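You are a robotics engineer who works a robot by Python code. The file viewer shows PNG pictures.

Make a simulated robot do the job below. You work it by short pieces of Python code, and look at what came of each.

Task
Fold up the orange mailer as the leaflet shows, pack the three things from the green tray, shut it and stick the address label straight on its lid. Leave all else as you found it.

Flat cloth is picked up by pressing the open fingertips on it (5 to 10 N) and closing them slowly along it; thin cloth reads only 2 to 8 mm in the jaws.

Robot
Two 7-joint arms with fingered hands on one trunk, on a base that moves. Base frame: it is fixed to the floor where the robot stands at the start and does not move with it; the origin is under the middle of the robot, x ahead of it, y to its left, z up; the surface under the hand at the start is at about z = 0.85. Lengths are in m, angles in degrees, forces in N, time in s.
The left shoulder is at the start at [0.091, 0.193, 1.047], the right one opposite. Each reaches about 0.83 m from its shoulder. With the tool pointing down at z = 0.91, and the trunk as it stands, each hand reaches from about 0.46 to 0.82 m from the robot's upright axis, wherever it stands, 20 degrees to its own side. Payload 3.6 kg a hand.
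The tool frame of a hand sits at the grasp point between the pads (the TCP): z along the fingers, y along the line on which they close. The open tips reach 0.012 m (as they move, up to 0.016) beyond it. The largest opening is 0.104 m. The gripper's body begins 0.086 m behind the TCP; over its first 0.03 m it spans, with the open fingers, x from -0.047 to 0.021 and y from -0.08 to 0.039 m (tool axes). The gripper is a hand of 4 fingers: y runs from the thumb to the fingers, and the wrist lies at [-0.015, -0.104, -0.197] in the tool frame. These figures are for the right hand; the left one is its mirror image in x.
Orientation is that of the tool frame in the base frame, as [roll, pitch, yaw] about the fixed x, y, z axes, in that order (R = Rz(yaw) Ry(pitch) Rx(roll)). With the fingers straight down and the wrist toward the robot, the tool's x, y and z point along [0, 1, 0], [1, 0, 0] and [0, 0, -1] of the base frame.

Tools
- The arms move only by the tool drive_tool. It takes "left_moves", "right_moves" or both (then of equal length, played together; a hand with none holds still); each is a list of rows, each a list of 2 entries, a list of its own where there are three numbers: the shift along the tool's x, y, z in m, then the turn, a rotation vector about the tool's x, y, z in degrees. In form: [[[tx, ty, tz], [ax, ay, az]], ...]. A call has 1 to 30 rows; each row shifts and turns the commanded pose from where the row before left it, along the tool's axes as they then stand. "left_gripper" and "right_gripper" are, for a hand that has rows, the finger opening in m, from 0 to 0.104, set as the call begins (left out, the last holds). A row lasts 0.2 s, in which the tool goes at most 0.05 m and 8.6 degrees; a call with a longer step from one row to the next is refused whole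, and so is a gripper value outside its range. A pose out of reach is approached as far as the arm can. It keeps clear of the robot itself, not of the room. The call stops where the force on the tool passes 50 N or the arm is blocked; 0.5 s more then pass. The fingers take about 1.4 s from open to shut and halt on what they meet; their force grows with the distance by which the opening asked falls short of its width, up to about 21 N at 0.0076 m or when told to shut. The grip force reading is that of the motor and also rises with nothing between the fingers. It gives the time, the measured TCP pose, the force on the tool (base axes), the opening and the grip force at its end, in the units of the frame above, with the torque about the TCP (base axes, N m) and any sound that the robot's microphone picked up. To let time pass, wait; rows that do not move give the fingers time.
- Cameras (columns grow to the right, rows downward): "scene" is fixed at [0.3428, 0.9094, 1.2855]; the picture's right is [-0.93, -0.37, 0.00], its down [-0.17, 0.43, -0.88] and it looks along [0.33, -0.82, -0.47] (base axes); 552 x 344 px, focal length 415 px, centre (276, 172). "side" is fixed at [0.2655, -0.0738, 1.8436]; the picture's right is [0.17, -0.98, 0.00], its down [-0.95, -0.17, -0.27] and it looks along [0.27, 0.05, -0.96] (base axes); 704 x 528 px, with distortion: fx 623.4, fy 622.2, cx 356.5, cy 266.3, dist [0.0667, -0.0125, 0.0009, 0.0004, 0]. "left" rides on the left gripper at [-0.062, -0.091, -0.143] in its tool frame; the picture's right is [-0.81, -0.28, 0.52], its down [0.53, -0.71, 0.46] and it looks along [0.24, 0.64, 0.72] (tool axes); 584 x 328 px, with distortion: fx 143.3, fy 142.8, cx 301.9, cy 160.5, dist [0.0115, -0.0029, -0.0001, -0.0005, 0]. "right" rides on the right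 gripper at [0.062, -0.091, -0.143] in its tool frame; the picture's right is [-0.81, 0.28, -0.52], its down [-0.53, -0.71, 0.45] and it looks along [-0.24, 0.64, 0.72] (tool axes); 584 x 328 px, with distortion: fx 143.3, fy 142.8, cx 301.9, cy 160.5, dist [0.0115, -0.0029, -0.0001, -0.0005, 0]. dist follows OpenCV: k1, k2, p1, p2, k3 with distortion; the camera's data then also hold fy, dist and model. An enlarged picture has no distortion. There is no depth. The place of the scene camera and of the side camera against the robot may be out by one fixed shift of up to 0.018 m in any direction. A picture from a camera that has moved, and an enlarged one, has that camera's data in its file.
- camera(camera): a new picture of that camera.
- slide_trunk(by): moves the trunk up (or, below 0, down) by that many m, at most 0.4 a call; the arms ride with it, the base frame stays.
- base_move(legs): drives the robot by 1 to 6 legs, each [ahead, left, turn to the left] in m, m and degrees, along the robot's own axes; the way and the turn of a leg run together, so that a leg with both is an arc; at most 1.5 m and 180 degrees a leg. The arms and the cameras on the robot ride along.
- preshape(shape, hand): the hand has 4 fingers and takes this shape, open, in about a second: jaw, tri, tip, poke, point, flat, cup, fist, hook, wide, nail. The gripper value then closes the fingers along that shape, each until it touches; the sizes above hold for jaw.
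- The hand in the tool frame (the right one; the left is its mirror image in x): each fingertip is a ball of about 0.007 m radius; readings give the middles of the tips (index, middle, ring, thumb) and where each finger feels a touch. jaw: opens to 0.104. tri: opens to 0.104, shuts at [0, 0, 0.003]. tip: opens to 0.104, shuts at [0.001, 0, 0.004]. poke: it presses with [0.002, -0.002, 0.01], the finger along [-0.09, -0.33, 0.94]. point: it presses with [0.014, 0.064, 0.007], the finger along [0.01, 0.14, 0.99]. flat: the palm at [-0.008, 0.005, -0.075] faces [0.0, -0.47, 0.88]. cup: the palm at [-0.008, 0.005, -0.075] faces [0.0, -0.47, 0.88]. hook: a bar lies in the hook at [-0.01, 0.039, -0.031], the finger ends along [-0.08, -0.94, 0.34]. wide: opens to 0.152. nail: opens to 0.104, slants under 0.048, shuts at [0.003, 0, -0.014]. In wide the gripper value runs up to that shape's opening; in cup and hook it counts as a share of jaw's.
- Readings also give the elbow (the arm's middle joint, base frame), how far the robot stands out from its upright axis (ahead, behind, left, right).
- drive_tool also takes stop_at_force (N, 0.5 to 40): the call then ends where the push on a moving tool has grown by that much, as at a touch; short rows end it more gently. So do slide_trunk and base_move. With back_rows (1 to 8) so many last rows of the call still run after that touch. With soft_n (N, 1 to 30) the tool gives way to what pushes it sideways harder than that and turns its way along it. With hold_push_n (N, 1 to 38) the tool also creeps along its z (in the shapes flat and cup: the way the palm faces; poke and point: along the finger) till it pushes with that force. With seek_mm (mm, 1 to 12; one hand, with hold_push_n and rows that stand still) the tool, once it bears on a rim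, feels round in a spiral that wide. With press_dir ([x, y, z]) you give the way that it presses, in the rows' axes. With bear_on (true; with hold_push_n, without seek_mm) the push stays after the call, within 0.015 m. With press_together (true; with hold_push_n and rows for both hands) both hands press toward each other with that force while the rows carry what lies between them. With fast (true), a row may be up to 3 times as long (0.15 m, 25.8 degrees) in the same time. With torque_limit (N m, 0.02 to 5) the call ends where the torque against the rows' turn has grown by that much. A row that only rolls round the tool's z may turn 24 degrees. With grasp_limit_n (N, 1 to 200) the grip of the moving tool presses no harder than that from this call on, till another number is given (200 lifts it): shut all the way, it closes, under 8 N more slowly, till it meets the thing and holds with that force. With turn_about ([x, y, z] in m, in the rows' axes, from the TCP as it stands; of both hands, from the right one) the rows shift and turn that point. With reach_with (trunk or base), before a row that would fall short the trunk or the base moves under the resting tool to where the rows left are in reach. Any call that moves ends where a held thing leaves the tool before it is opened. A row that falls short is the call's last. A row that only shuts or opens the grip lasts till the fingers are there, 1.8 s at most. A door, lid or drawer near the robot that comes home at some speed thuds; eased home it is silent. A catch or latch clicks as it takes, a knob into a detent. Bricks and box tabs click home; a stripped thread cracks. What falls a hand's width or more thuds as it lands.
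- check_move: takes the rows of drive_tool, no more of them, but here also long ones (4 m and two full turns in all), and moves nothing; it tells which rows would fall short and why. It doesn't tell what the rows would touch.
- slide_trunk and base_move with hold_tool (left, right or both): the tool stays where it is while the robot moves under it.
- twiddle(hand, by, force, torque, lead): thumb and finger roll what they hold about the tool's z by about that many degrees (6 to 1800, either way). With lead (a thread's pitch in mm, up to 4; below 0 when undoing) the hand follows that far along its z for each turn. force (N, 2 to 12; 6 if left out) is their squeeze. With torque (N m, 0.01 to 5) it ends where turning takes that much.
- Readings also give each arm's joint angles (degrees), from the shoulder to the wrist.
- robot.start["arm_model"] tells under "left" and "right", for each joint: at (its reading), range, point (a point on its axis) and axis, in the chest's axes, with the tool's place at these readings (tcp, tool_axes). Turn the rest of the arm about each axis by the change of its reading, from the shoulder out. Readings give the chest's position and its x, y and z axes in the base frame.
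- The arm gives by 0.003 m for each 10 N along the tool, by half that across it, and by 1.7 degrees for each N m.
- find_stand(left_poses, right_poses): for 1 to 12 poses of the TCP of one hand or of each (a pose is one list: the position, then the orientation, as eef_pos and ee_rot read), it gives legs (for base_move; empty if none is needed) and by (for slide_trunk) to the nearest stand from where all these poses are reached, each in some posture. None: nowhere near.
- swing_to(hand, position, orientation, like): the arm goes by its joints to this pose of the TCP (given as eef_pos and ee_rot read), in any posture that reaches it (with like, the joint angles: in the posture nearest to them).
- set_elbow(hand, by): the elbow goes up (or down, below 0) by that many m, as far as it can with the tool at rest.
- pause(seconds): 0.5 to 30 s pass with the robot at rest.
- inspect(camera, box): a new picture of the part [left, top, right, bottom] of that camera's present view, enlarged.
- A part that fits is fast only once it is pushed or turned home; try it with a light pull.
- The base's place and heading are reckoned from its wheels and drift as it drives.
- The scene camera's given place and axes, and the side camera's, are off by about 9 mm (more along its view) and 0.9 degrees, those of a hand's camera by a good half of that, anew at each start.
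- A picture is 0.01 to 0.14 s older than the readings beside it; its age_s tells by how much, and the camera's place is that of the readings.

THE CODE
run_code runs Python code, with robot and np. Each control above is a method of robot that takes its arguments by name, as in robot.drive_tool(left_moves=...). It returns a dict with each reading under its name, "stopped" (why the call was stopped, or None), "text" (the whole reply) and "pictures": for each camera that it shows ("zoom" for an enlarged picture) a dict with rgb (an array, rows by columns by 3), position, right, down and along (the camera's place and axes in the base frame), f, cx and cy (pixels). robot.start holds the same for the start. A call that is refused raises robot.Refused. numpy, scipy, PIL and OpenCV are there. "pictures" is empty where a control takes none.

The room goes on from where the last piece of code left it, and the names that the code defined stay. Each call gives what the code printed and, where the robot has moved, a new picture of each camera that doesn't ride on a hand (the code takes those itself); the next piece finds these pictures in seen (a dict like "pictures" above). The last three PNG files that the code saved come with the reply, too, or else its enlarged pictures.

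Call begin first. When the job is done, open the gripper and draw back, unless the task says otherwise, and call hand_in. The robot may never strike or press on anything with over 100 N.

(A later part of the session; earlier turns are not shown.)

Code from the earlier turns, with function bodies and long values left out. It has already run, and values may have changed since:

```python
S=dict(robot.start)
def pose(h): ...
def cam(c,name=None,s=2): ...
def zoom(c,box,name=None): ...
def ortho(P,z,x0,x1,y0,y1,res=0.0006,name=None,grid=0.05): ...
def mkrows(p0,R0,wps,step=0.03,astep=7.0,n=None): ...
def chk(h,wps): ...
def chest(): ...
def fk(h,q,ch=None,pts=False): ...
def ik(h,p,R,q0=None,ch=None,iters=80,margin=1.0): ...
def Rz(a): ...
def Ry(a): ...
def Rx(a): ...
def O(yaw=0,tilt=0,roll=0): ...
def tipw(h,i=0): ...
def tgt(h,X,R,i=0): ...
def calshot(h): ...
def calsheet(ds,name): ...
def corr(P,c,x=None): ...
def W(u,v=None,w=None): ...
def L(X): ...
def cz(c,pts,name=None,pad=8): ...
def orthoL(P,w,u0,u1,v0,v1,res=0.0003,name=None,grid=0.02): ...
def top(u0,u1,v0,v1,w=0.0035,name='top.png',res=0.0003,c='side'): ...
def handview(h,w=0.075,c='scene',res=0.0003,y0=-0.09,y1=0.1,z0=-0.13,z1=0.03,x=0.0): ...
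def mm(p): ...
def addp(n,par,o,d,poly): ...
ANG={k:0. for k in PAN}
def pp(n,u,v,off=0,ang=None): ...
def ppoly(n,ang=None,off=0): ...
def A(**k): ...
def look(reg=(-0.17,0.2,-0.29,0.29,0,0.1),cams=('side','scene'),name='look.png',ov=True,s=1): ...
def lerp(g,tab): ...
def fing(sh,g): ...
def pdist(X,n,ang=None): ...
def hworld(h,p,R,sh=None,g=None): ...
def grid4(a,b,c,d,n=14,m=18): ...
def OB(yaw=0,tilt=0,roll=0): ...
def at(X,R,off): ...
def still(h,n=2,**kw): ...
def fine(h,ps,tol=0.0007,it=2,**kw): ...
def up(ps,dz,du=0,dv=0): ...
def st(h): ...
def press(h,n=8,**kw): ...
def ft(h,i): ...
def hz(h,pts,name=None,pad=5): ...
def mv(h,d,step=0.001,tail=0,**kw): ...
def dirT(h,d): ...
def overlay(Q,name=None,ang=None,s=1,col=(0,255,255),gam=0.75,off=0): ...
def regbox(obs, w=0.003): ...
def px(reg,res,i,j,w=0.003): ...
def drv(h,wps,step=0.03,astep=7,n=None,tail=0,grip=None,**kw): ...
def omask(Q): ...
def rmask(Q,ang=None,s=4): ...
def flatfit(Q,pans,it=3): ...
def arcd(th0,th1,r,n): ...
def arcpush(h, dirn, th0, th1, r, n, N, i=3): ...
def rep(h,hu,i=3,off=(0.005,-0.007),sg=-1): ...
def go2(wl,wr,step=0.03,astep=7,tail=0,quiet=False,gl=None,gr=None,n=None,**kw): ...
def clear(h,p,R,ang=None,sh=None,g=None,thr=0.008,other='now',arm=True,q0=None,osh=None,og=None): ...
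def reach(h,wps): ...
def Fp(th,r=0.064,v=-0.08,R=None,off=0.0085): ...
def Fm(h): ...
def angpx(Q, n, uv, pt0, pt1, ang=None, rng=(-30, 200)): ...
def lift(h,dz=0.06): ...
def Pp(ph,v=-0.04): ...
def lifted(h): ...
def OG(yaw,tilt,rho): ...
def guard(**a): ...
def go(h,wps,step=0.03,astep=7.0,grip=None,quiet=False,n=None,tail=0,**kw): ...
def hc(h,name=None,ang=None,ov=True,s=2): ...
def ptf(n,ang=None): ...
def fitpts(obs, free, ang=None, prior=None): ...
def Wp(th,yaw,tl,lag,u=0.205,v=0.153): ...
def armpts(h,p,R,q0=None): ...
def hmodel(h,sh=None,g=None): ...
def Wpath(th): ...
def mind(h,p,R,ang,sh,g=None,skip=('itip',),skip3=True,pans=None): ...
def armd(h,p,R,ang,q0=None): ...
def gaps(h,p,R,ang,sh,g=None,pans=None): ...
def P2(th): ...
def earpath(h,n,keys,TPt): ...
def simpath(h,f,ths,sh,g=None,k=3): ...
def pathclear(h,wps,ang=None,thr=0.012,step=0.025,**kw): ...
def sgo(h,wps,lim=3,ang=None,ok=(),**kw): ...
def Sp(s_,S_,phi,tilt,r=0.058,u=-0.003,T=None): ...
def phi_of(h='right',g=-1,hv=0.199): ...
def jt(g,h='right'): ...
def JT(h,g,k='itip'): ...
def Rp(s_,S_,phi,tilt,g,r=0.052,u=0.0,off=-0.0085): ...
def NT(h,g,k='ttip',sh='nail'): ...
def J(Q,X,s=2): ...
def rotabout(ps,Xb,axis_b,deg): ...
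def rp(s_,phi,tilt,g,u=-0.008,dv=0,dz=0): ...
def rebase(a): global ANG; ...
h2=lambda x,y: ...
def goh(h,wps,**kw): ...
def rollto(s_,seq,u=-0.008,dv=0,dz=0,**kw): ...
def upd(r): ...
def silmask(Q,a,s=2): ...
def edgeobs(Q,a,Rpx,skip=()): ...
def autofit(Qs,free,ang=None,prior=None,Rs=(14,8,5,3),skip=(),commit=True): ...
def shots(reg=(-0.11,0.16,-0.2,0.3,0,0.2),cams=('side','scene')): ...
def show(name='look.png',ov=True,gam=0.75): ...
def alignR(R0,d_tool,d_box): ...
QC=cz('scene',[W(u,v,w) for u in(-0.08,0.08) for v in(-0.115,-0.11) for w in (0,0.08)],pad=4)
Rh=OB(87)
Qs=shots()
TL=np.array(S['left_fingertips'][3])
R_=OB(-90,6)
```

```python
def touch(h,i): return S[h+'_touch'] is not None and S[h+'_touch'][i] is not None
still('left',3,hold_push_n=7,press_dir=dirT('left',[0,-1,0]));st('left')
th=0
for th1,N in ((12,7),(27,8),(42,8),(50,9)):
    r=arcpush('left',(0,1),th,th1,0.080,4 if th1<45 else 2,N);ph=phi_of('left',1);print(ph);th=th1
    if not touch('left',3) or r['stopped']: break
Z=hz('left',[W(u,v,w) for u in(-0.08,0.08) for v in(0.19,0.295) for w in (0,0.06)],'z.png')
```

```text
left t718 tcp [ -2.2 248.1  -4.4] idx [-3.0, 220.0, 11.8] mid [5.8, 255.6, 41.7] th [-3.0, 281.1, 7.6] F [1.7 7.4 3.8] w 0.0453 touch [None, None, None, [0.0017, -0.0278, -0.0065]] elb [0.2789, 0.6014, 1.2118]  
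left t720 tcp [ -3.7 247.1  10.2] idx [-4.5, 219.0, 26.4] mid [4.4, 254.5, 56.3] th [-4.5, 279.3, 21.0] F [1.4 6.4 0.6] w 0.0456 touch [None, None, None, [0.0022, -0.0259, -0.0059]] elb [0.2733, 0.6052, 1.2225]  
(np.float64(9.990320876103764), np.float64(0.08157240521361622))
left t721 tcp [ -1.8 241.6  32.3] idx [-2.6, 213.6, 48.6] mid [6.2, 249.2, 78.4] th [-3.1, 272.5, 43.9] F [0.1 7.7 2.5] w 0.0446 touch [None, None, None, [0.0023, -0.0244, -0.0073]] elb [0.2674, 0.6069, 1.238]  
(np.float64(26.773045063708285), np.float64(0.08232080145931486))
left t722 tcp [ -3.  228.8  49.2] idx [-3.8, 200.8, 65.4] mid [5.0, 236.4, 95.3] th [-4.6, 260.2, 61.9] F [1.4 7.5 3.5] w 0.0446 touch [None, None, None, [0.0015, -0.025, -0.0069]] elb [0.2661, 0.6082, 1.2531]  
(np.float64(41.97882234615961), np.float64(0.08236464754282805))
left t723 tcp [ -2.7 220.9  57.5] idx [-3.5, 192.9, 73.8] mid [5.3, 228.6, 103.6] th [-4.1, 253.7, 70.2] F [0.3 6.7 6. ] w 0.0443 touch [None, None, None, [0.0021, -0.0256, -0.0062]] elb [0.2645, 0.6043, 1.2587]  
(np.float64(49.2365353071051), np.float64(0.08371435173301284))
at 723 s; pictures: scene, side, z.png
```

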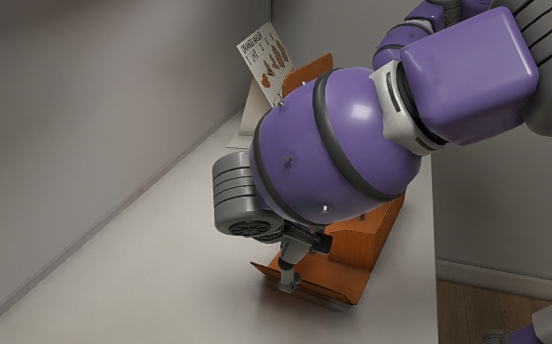

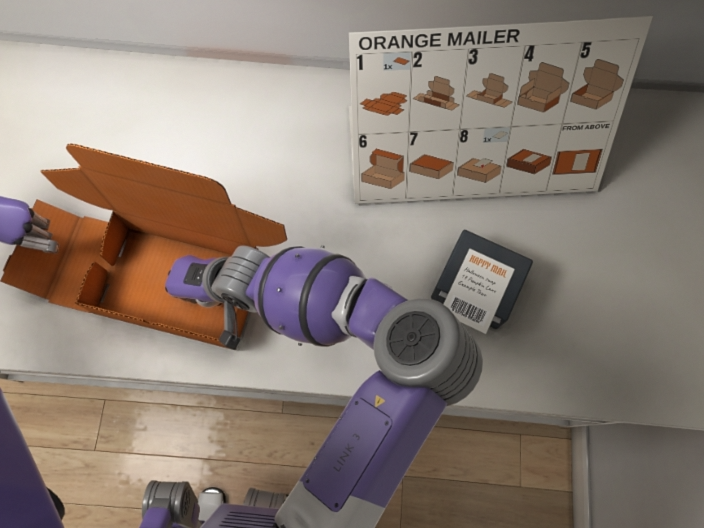

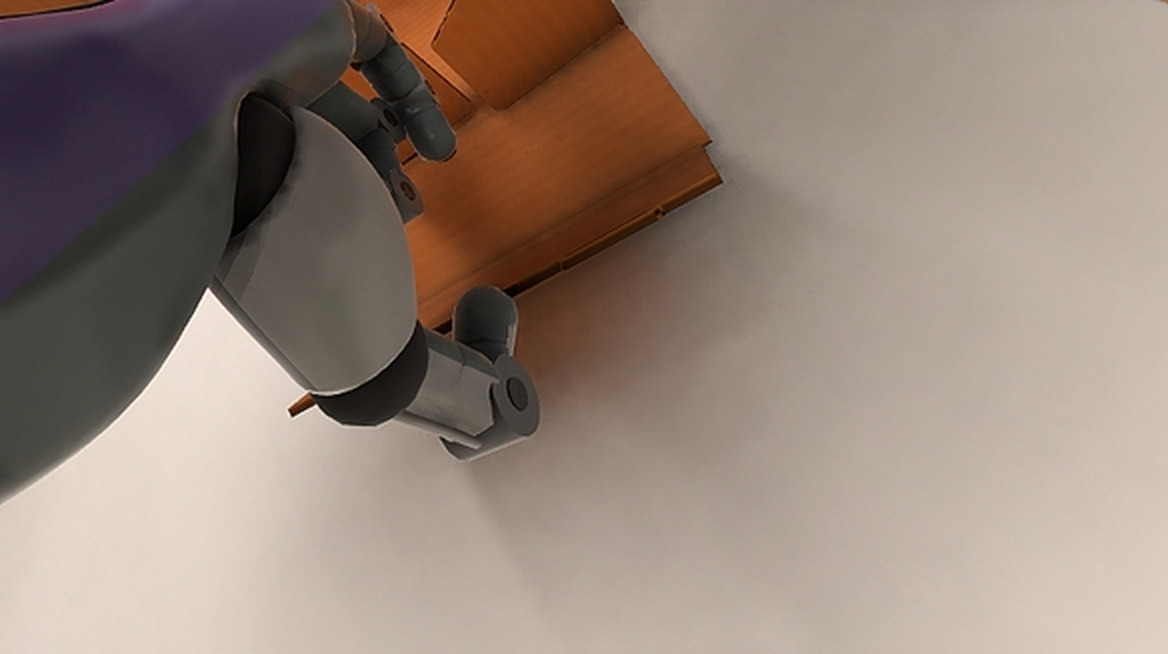

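```python
r=arcpush('left',(0,1),49,57,0.082,2,9);print(phi_of('left',1))
mv('left',[0,0.008,0.014],step=0.004,tail=1)
go('left',[at([-0.004,0.295,0.075],OB(-90,10),TL)])
Z=hz('left',[W(u,v,w) for u in(-0.08,0.08) for v in(0.19,0.295) for w in (0,0.03)],'z.png')
Qs=shots();a=autofit(Qs+[Z],['du','dv','yaw','B','lid','SL','IL'],ang=A(SL=2,TL=5,IL=5),prior={'SL':3});show()
print(pp('IL',0,0.2749))
```

```text
left t724 tcp [ -3.5 209.3  64.1] idx [-4.3, 181.3, 80.4] mid [4.5, 217.0, 110.2] th [-4.3, 240.1, 75.4] F [0.3 4.8 4.9] w 0.0445 touch [None, None, None, [0.0027, -0.0253, -0.0071]] elb [0.2618, 0.6037, 1.2661]  
(np.float64(59.07127305039669), np.float64(0.07996675252688404))
left t726 tcp [ -4.3 216.4  76.9] idx [-5.2, 188.4, 93.3] mid [3.8, 224.2, 123.0] th [-5.0, 247.2, 88.1] F [-0.5 -0.3 -0.4] w 0.0445 touch None elb [0.2581, 0.6037, 1.2717]  
left t727 tcp [ -2.4 261.6  65.9] idx [-3.2, 234.9, 84.2] mid [5.8, 272.6, 111.3] th [-3.0, 293.1, 74.9] F [ 0.6  0.8 -0.4] w 0.0445 touch None elb [0.2598, 0.6132, 1.2363]  
fit {'du': -0.0, 'dv': -0.0, 'yaw': 0.0, 'B': 87.2, 'lid': -0.3, 'SL': -0.2, 'IL': 13.5} n 264 med 0.39
{'c': array([0.4599, 0.2596, 0.85  ]), 'a': -4.909596961764748} {'base': 0.0, 'F': 89.5, 'B': 87.2, 'lid': -0.3, 'tuck': 0.7, 'eFL': 85.0, 'eBL': 91.0, 'SL': -0.2, 'TL': 5.0, 'IL': 13.5, 'wL': 8.1, 'eFR': 92.5, 'eBR': 90.0, 'SR': 90.0, 'TR': 90.0, 'IR': 90.0, 'wR': 0.5, 'pitch': 0.0}
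[0.     0.2712 0.0246]
at 727 s; pictures: scene, side, z.png, look.png
```

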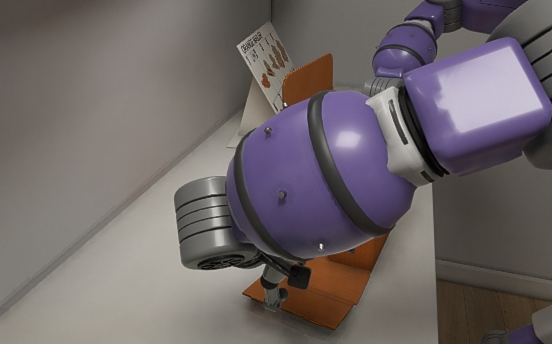

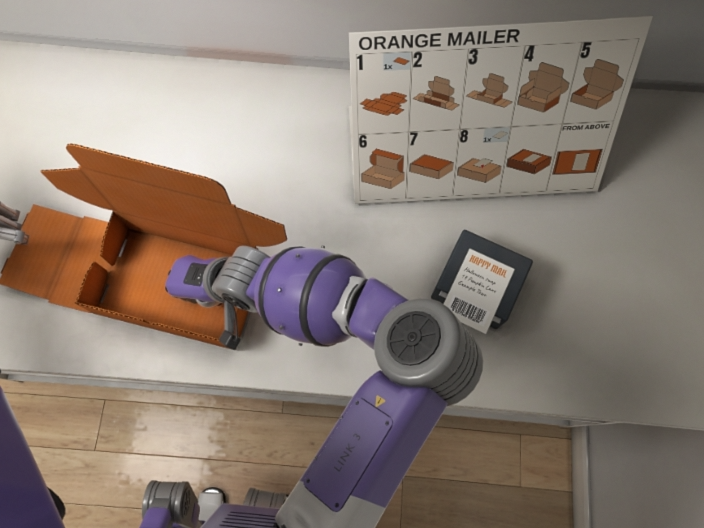

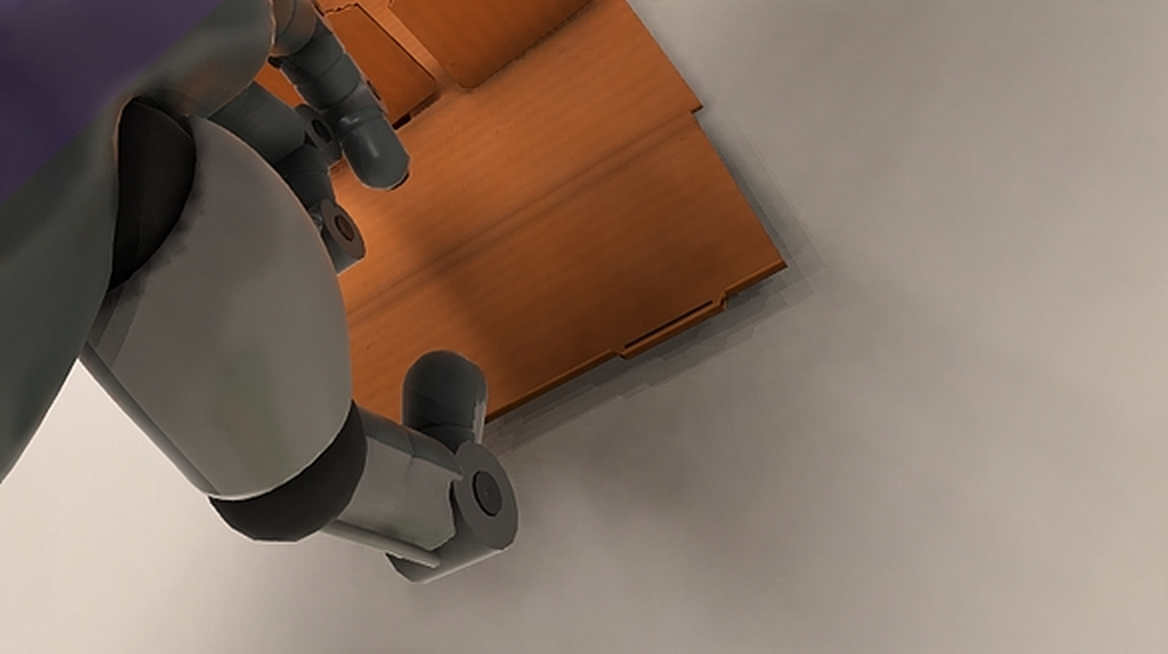

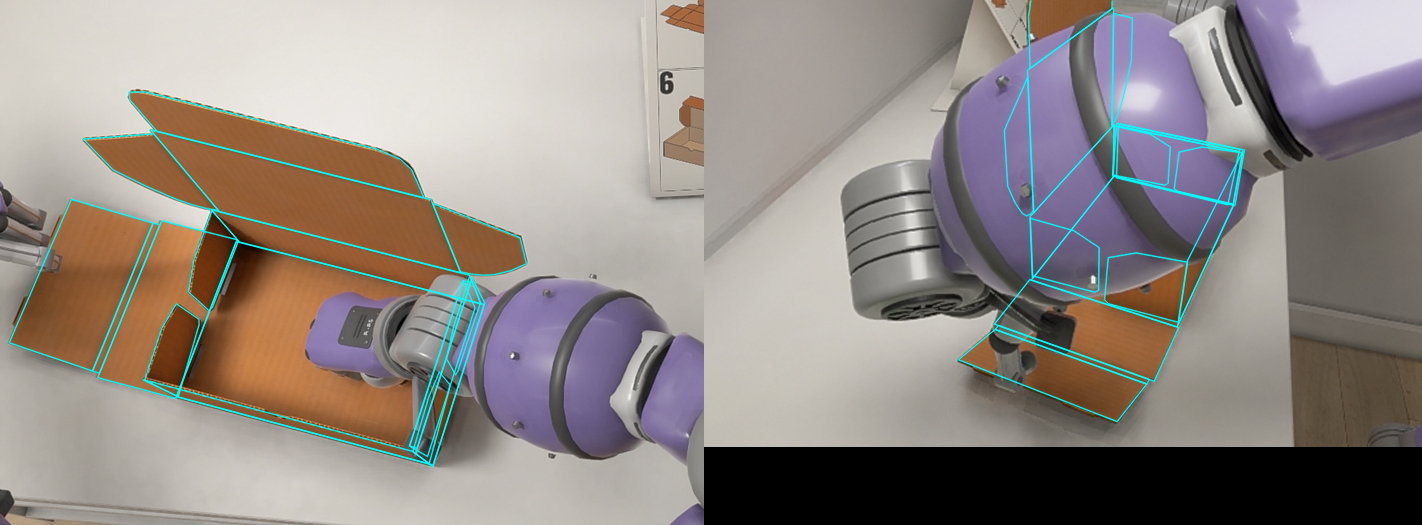

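```python
ANG.update(SL=0,TL=9,IL=9)
R_=OB(-90,10)
sgo('left',[at([-0.004,0.290,0.014],R_,TL),at([-0.004,0.260,0.0125],R_,TL)],step=0.012,lim=-3)
wp=[Sp('L',S_,ph_,t_,T=TL)[0] for S_,ph_,t_ in ((3,21,9),(10,24,8),(20,27,6),(30,29,6),(40,30,6),(50,31,6),(65,33,6),(75,35,6),(85,36,6))]
go('left',wp,step=0.012)
T2=NT('left',0.02)
go('left',[Sp('L',88,45,6,T=T2)[0]],n=5,grip=0.02,tail=1)
ANG.update(SL=88,TL=22,IL=22)
Qs=shots();show()
Q=hc('right','h.png')
```

```text
path left {'IL:itip': 3.0, 'table:ttip': 6.0, 'TL:itip': 12.0, 'IL:ttip': -1.0}
left t729 tcp [ -4.3 228.7   3.3] idx [-4.9, 202.0, 21.6] mid [4.2, 239.8, 48.6] th [-4.9, 260.3, 12.3] F [-0.1 -0.3  0.7] w 0.0446 touch None elb [0.2763, 0.6022, 1.2077]  
left t734 tcp [ -0.9  68.8 125.2] idx [-1.7, 40.9, 141.6] mid [7.2, 76.7, 171.3] th [-0.7, 101.4, 137.2] F [ 0.2  1.2 -0.7] w 0.0458 touch [None, None, None, [0.0034, -0.0263, -0.0066]] elb [0.2691, 0.5845, 1.2846]  
left t736 tcp [ -0.8  70.1 118.7] idx [-3.5, 54.6, 135.3] mid [8.7, 79.1, 170.7] th [-3.4, 90.2, 132.5] F [-1.1  1.   0.9] w 0.0221 touch [None, None, None, [0.0018, -0.011, -0.008]] elb [0.2709, 0.586, 1.2846]
at 736 s; pictures: scene, side, look.png, h.png
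```

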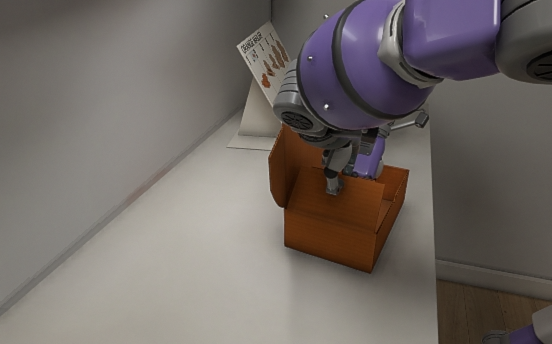

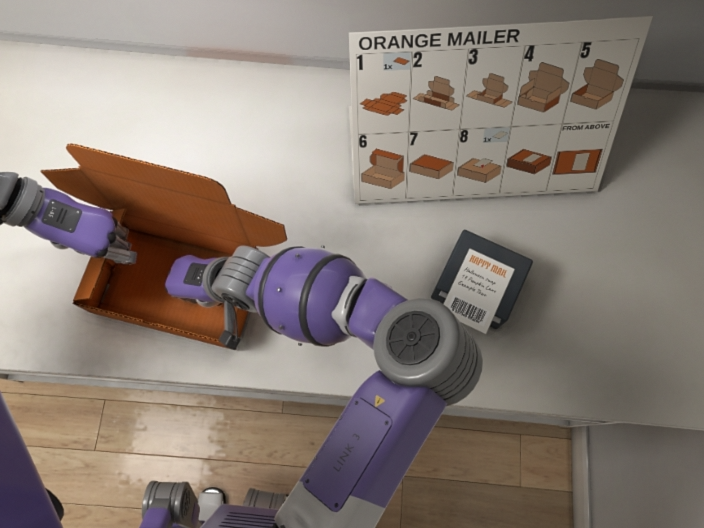

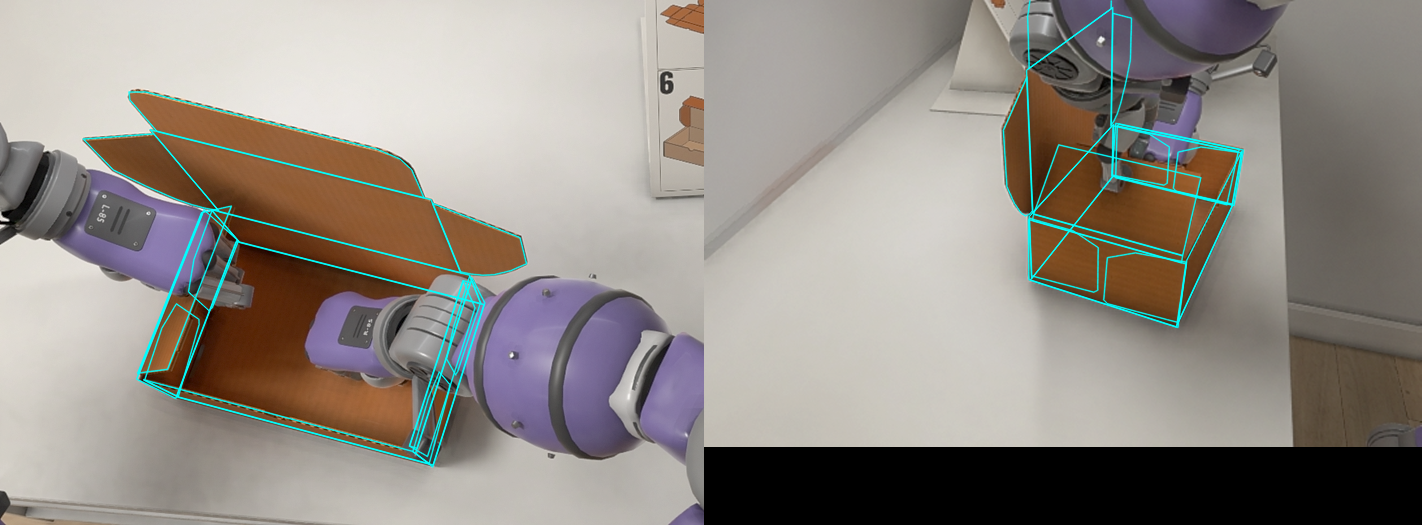

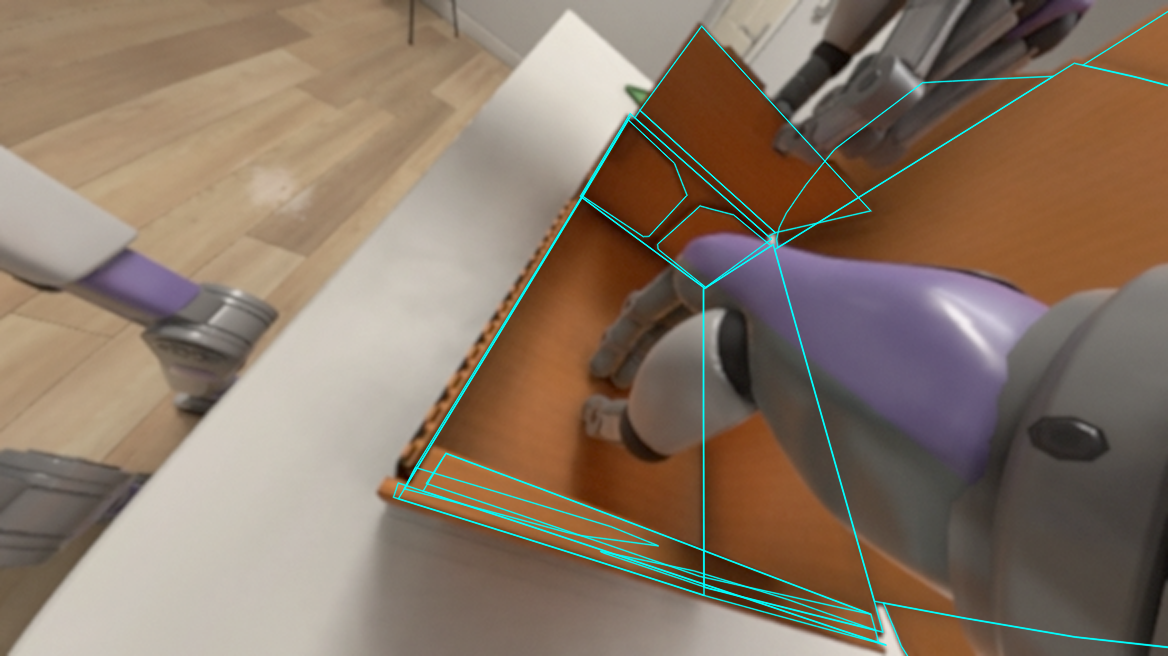

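```python
T2=np.array(ft('left',3));print(T2)
for ph_,t_ in ((60,6),(75,5),(88,4),(97,2)):
    p_,a=Sp('L',90,ph_,t_,T=T2)
    print(ph_,clear('left',*p_,ang=a,thr=-1))
    r=go('left',[p_],step=0.005,stop_at_force=10)
    if r['stopped']:break
wp=[Sp('L',S_,ph_,t_,T=T2)[0] for S_,ph_,t_ in ((90,85,3),(85,70,6),(75,58,6),(62,50,6))]
go('left',wp,step=0.015)
go('left',[up(wp[-1],0.015,dv=0.012),up(wp[-1],0.05,dv=0.025),up(wp[-1],0.09,dv=0.08)],step=0.02)
upd(robot.preshape(shape='jaw',hand='left'));still('left',3,left_gripper=0.066);print(S['left_fingertips'])
Qs=shots();a=autofit(Qs,['du','dv','yaw','B','lid','SL','IL'],ang=A(SL=55,TL=25,IL=25));show()
```

```text
[-0.0026 -0.0185 -0.0159]
60 
left t737 tcp [ -1.3  51.4 103.9] idx [-4.3, 35.9, 120.4] mid [7.7, 60.7, 151.3] th [-3.4, 72.3, 117.1] F [0.4 1.4 1.9] w 0.0206 touch [None, None, None, [0.0014, -0.0127, -0.0066]] elb [0.2792, 0.5822, 1.272]  
75 other:i2-m1 19
left t738 tcp [-1.7 42.1 91. ] idx [-4.5, 26.4, 107.4] mid [7.3, 51.1, 138.4] th [-5.2, 60.3, 105.0] F [-0.7  1.4  0.9] w 0.0203 touch [None, None, None, [0.0016, -0.011, -0.0065]] elb [0.2874, 0.58, 1.2582]  
88 other:i2-m1 9
left t740 tcp [-0.6 37.5 78.5] idx [-3.5, 21.6, 94.6] mid [8.1, 45.6, 126.2] th [-3.7, 57.1, 91.7] F [-0.6  0.3  1. ] w 0.0201 touch [None, None, None, [-0.0009, -0.019, -0.008]] elb [0.291, 0.5738, 1.2589]  
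97 other:i1-m1 1
left t741 tcp [ 0.2 38.7 67.4] idx [-2.7, 22.0, 82.8] mid [8.8, 44.7, 115.4] th [-2.2, 57.2, 81.3] F [-0.4  0.8  4.3] w 0.0204 touch [[-0.0005, 0.0548, -0.0339], None, None, [0.0016, -0.0204, -0.0069]] elb [0.2942, 0.5719, 1.2535]  
left t743 tcp [ -0.8 124.2 115.7] idx [-2.3, 109.4, 131.1] mid [9.0, 133.5, 162.3] th [-3.7, 143.8, 129.1] F [0.5 0.4 1. ] w 0.0201 touch [None, [0.0097, 0.0054, -0.0227], None, None] elb [0.2493, 0.619, 1.2483]  
left t745 tcp [ -0.1 201.4 207.7] idx [-2.5, 184.5, 222.4] mid [9.2, 210.5, 254.5] th [-3.2, 220.9, 221.1] F [-0.2  0.5 -0.1] w 0.02 touch None elb [0.2181, 0.6349, 1.2733]  
[[-0.0066, 0.0396, 0.0034], [0.0104, 0.0401, 0.0048], [0.0267, 0.0413, -0.0001], [-0.0003, -0.041, 0.0029]]
fit {'du': -0.0, 'dv': -0.0004, 'yaw': 0.1, 'B': 87.0, 'lid': -0.1, 'SL': 62.5, 'IL': 27.6} n 277 med 0.27
{'c': array([0.4598, 0.2593, 0.85  ]), 'a': -4.856854635592143} {'base': 0.0, 'F': 89.5, 'B': 87.0, 'lid': -0.1, 'tuck': 0.7, 'eFL': 85.0, 'eBL': 91.0, 'SL': 62.5, 'TL': 25.0, 'IL': 27.6, 'wL': 8.1, 'eFR': 92.5, 'eBR': 90.0, 'SR': 90.0, 'TR': 90.0, 'IR': 90.0, 'wR': 0.5, 'pitch': 0.0}
at 747 s; pictures: scene, side, look.png
```

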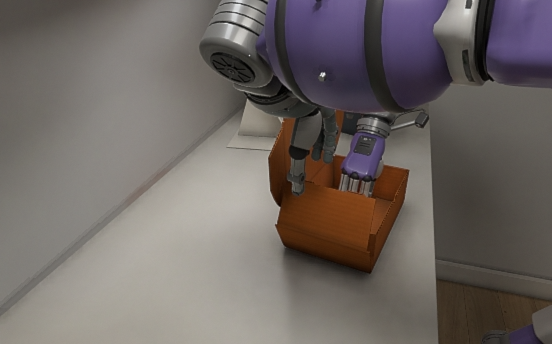

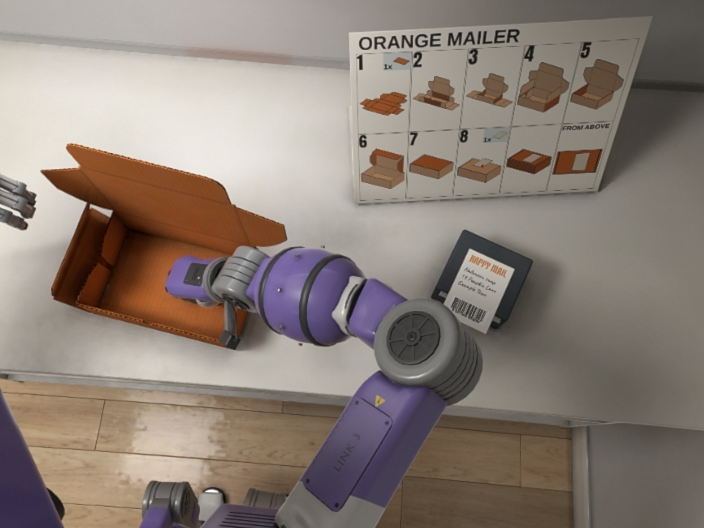

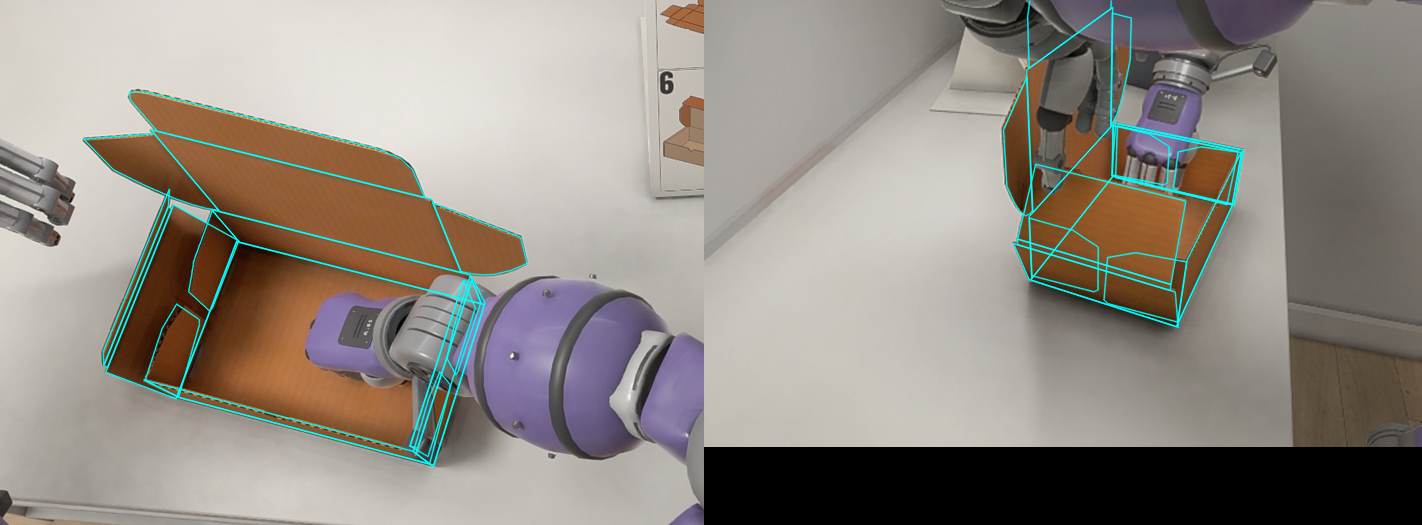

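```python
SEQ=((54,46,24,0.066),(62,53,24,0.066),(72,58,24,0.066),(85,64,24,0.066),(90,76,24,0.066),(90,90,22,0.066),(90,112,17,0.056),(90,135,10,0.045),(90,157,3,0.027),(90,178,0,0.010))
wp=[]
for S_,phi,tilt,g in SEQ:
    p_,a=Rp('L',S_,phi,tilt,g,u=0.008)
    G=gaps('left',*p_,a,'jaw',g,pans=['wL','lid','B','F']);wp.append(p_)
    print(S_,phi,np.round(L(p_[0])*1000),[(str(k_),round(float(v)*1000,1)) for k_,v in sorted(G.items(),key=lambda x:x[1])[:2]],clear('left',*p_,ang=a,sh='jaw',g=g,thr=-1),np.round(ik('left',*p_)[0]))
assert reach('left',wp)
sgo('left',[up(wp[0],0.05,dv=0.01),wp[0]],lim=-4)
go('left',wp[1:6],step=0.01)
ANG.update(SL=90,TL=45,IL=45)
Qs=shots();show()
```

```text
54 46 [  8. 203. 108.] [('r2', 29.4), ('r3', 29.6)]  [-54. 127.  57.  67. -11.  79.  71.]
62 53 [  8. 179. 112.] [('r1', 30.0), ('palm', 31.2)]  [-53. 127.  57.  72. -12.  75.  73.]
72 58 [  8. 153. 112.] [('palm', 23.4), ('r1', 31.3)]  [-53. 127.  58.  77. -12.  70.  75.]
85 64 [  8. 122. 103.] [('palm', 21.3), ('r1', 35.3)]  [-54. 129.  58.  81. -12.  64.  76.]
90 76 [  8. 106.  90.] [('palm', 19.9), ('wrist', 33.4)]  [-56. 130.  59.  82. -12.  61.  76.]
90 90 [  8. 102.  78.] [('palm', 19.3), ('wrist', 28.5)]  [-56. 131.  58.  83. -14.  59.  77.]
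90 112 [ 8. 98. 62.] [('palm', 18.6), ('wrist', 21.2)]  [-55. 133.  56.  85. -18.  55.  80.]
90 135 [  8. 101.  47.] [('wrist', 17.2), ('palm', 17.3)]  [-52. 135.  53.  87. -24.  51.  85.]
90 157 [  8. 107.  36.] [('wrist', 12.9), ('palm', 18.0)]  [-50. 137.  50.  89. -30.  48.  91.]
90 178 [  8. 116.  29.] [('wrist', 13.0), ('palm', 17.4)]  [-49. 138.  48.  89. -32.  48.  92.]
left every row is in reach
path left {}
left t749 tcp [ 10.1 203.3 107.9] idx [3.5, 165.8, 121.0] mid [20.5, 164.7, 119.8] th [9.8, 239.5, 88.5] F [ 0.4 -0.2  0.2] w 0.0657 touch None elb [0.2452, 0.6325, 1.1969]  
left t752 tcp [  8.  100.7  80.2] idx [1.2, 62.8, 92.0] mid [18.2, 61.8, 91.0] th [7.9, 137.6, 62.0] F [-0.4  1.   2. ] w 0.0656 touch [None, [0.0084, 0.04, 0.0125], None, None] elb [0.263, 0.6192, 1.2014]
at 752 s; pictures: scene, side, look.png
```

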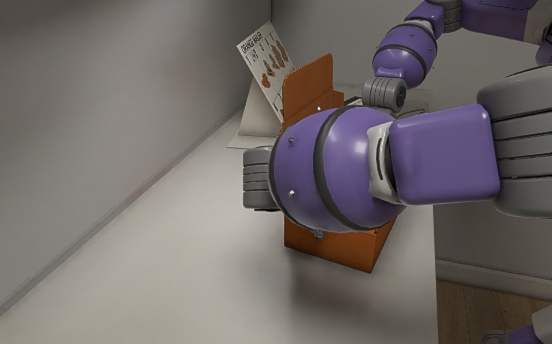

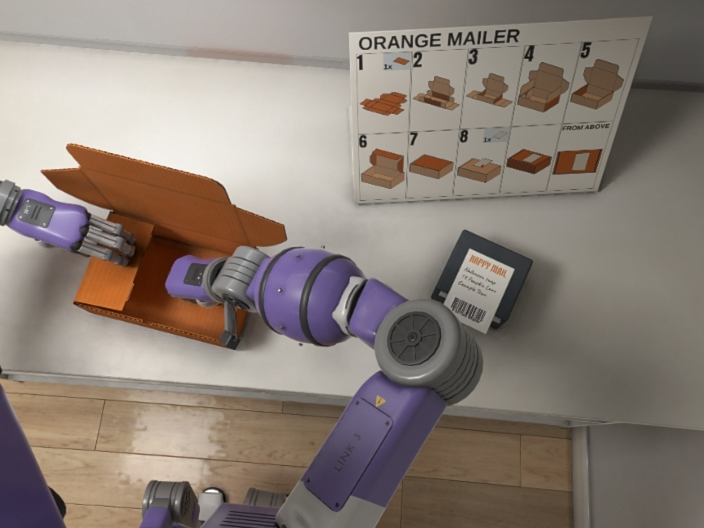

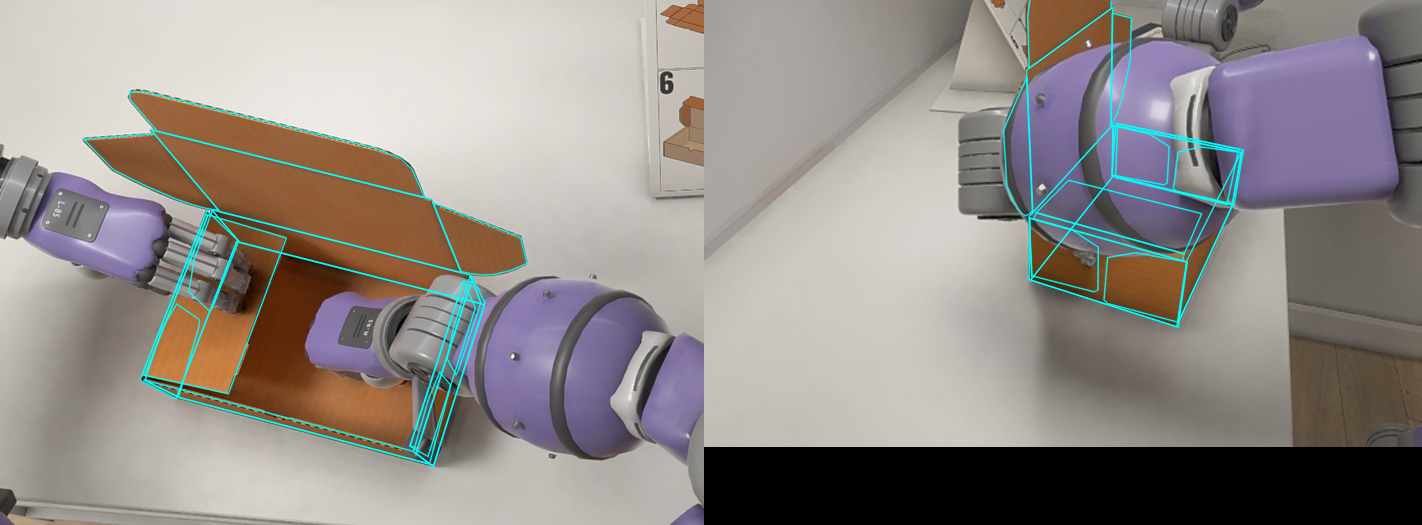

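```python
rollto('L',((100,20,0.061),(112,17,0.055),(124,13,0.050),(135,10,0.044),(146,6,0.036),(157,3,0.028)),u=0.008,dv=0.0005,grasp_limit_n=12)
Z3=hz('right',[W(u,v,w) for u in(-0.08,0.08) for v in(0.07,0.125) for w in (0.0,0.085)]);overlay(Z3,'c.png',s=2,col=None,gam=0.6)
```

```text
left t753 tcp [  6.4 100.7  71.6] idx [-0.0, 63.5, 81.2] mid [17.8, 65.3, 80.2] th [6.0, 136.4, 55.1] F [-0.2  0.5  2. ] w 0.0611 touch [None, [0.0117, 0.0375, 0.0125], None, None] elb [0.2648, 0.6144, 1.1992]  
   phi 100 grip 0.1 None
left t754 tcp [ 9.1 97.5 60.7] idx [2.7, 62.4, 67.6] mid [19.7, 63.3, 67.1] th [9.8, 131.0, 47.5] F [ 0.3 -0.6  2.1] w 0.0556 touch [None, [0.0119, 0.0338, 0.0126], None, None] elb [0.2681, 0.6117, 1.2002]  
   phi 112 grip 0.0 None
left t755 tcp [ 8.3 99.3 55.8] idx [2.2, 68.0, 58.6] mid [19.5, 67.4, 58.6] th [8.1, 128.1, 45.9] F [ 1.1 -0.   1.8] w 0.0461 touch [[-0.0056, 0.0254, 0.0081], [0.0125, 0.0285, 0.0094], [0.0271, 0.023, 0.0045], [-0.0004, -0.0245, 0.0035]] elb [0.2731, 0.6093, 1.2104]  
   phi 124 grip 1.4 None
left t756 tcp [  7.3 100.9  46.7] idx [1.1, 73.1, 47.6] mid [18.6, 72.2, 47.5] th [6.9, 126.9, 38.7] F [0.9 0.7 3.9] w 0.0412 touch [[-0.0058, 0.0233, 0.0084], None, [0.0267, 0.0206, 0.0036], [0.0003, -0.0213, 0.0036]] elb [0.2755, 0.6023, 1.2121]  
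   phi 135 grip 1.7 None
left t757 tcp [  5.3 105.   40.5] idx [-1.0, 81.3, 39.2] mid [16.1, 81.8, 38.8] th [5.1, 127.7, 35.8] F [0.3 1.7 3.1] w 0.0335 touch [[-0.006, 0.0175, 0.0061], [0.0107, 0.0176, 0.006], None, [-0.0008, -0.0164, 0.0032]] elb [0.2785, 0.5975, 1.2225]  
   phi 146 grip 1.9 None
left t759 tcp [  9.8 109.8  37. ] idx [4.7, 92.3, 35.3] mid [20.7, 91.2, 35.4] th [8.6, 128.5, 34.7] F [-1.9  3.7  4.6] w 0.0276 touch [[-0.006, 0.0122, 0.0044], [0.0107, 0.0124, 0.0054], None, [-0.0009, -0.0128, 0.0025]] elb [0.2856, 0.5905, 1.2284]  
   phi 157 grip 3.5 None
at 759 s; pictures: scene, side, c.png
```

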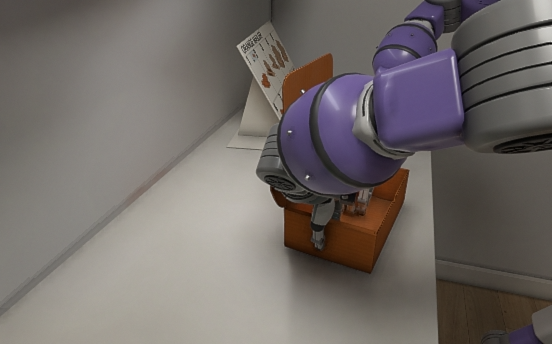

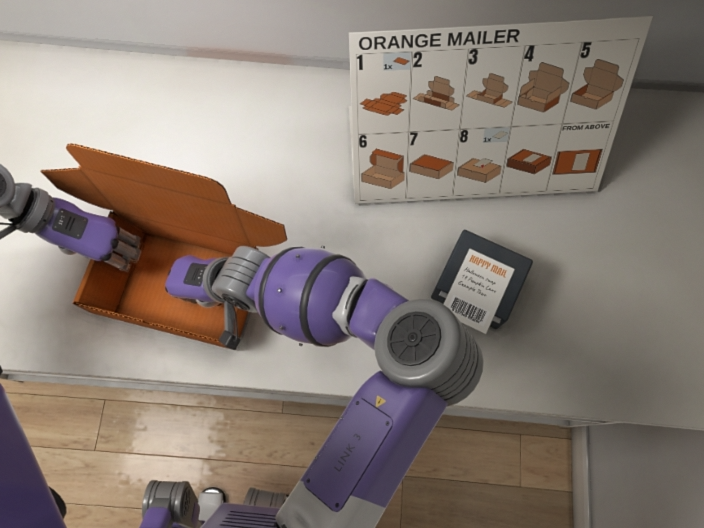

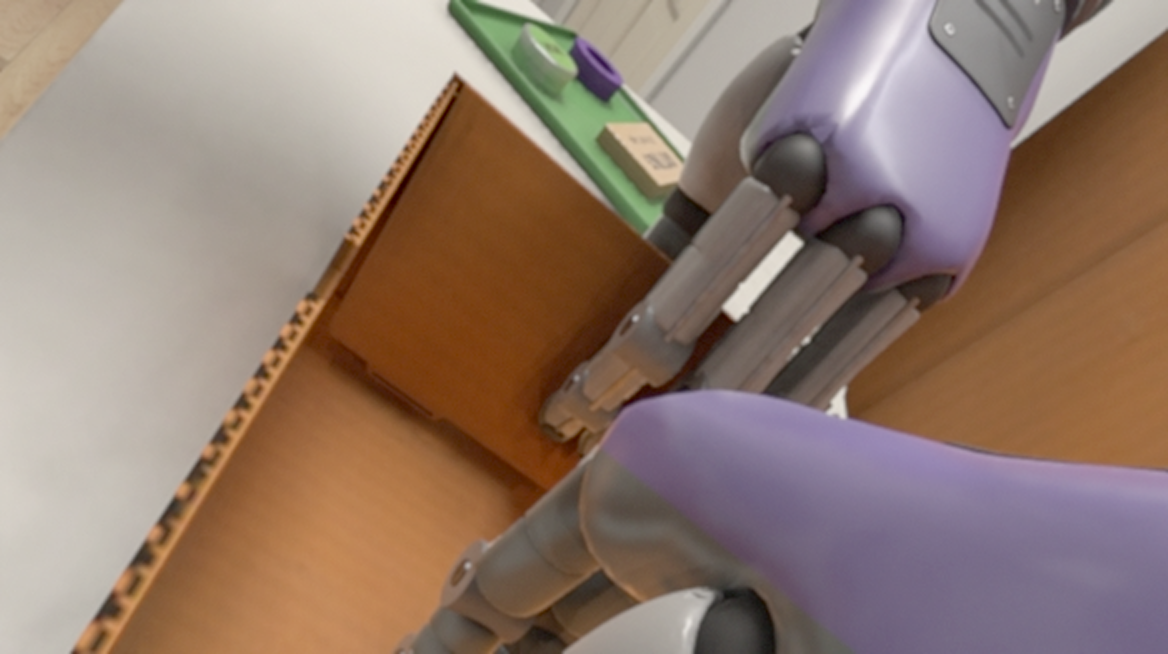

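```python
rollto('L',((165,2,0.021),(171,0,0.015),(177,0,0.009)),u=0.008,dv=0.0022,grasp_limit_n=15)
r=still('left',3,left_gripper=0.0,grasp_limit_n=200);st('left')
Z3=hz('right',[W(u,v,w) for u in(-0.08,0.0) for v in(0.09,0.125) for w in (0.0,0.085)]);overlay(Z3,'c.png',s=2,col=None,gam=0.6)
```

```text
left t760 tcp [  9.7 112.2  32.4] idx [3.8, 97.8, 30.7] mid [20.9, 96.1, 30.4] th [10.2, 127.1, 30.2] F [-1.6  5.1  5.2] w 0.0226 touch [[-0.006, 0.0092, 0.0024], [0.0107, 0.0094, 0.0037], None, [-0.0009, -0.0099, 0.002]] elb [0.2863, 0.593, 1.2294]  
   phi 165 grip 7.0 None
left t761 tcp [  9.  111.9  33.9] idx [3.0, 97.5, 31.7] mid [19.6, 98.3, 31.8] th [9.8, 127.1, 31.4] F [2.5 4.8 5.8] w 0.019 touch [[-0.0057, 0.0087, 0.0042], [0.011, 0.0088, 0.0037], [0.0268, 0.0085, 0.0007], [0.0014, -0.0089, 0.0019]] elb [0.2873, 0.5875, 1.235]  
   phi 171 grip 12.9 None
left t762 tcp [  8.8 115.   32.9] idx [2.8, 101.5, 29.5] mid [19.4, 101.4, 30.8] th [8.3, 127.4, 30.3] F [ 2.3 -0.3 13.4] w 0.0182 touch [[-0.0059, 0.0091, 0.0033], [0.011, 0.008, 0.0038], [0.0265, 0.0077, -0.0001], [0.0004, -0.0075, 0.0025]] elb [0.2864, 0.5872, 1.2363]  
   phi 177 grip 14.9 None
left t763 tcp [  8.7 117.2  31.9] idx [3.8, 106.7, 30.3] mid [18.5, 107.5, 29.9] th [9.9, 126.4, 30.6] F [1.9 6.  9.6] w 0.0142 touch [[-0.005, 0.0058, 0.0026], [0.0113, 0.0047, 0.0019], [0.0283, 0.0054, -0.001], [0.0014, -0.0034, 0.0007]] elb [0.2864, 0.5872, 1.2363]
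at 763 s; pictures: scene, side, c.png
```

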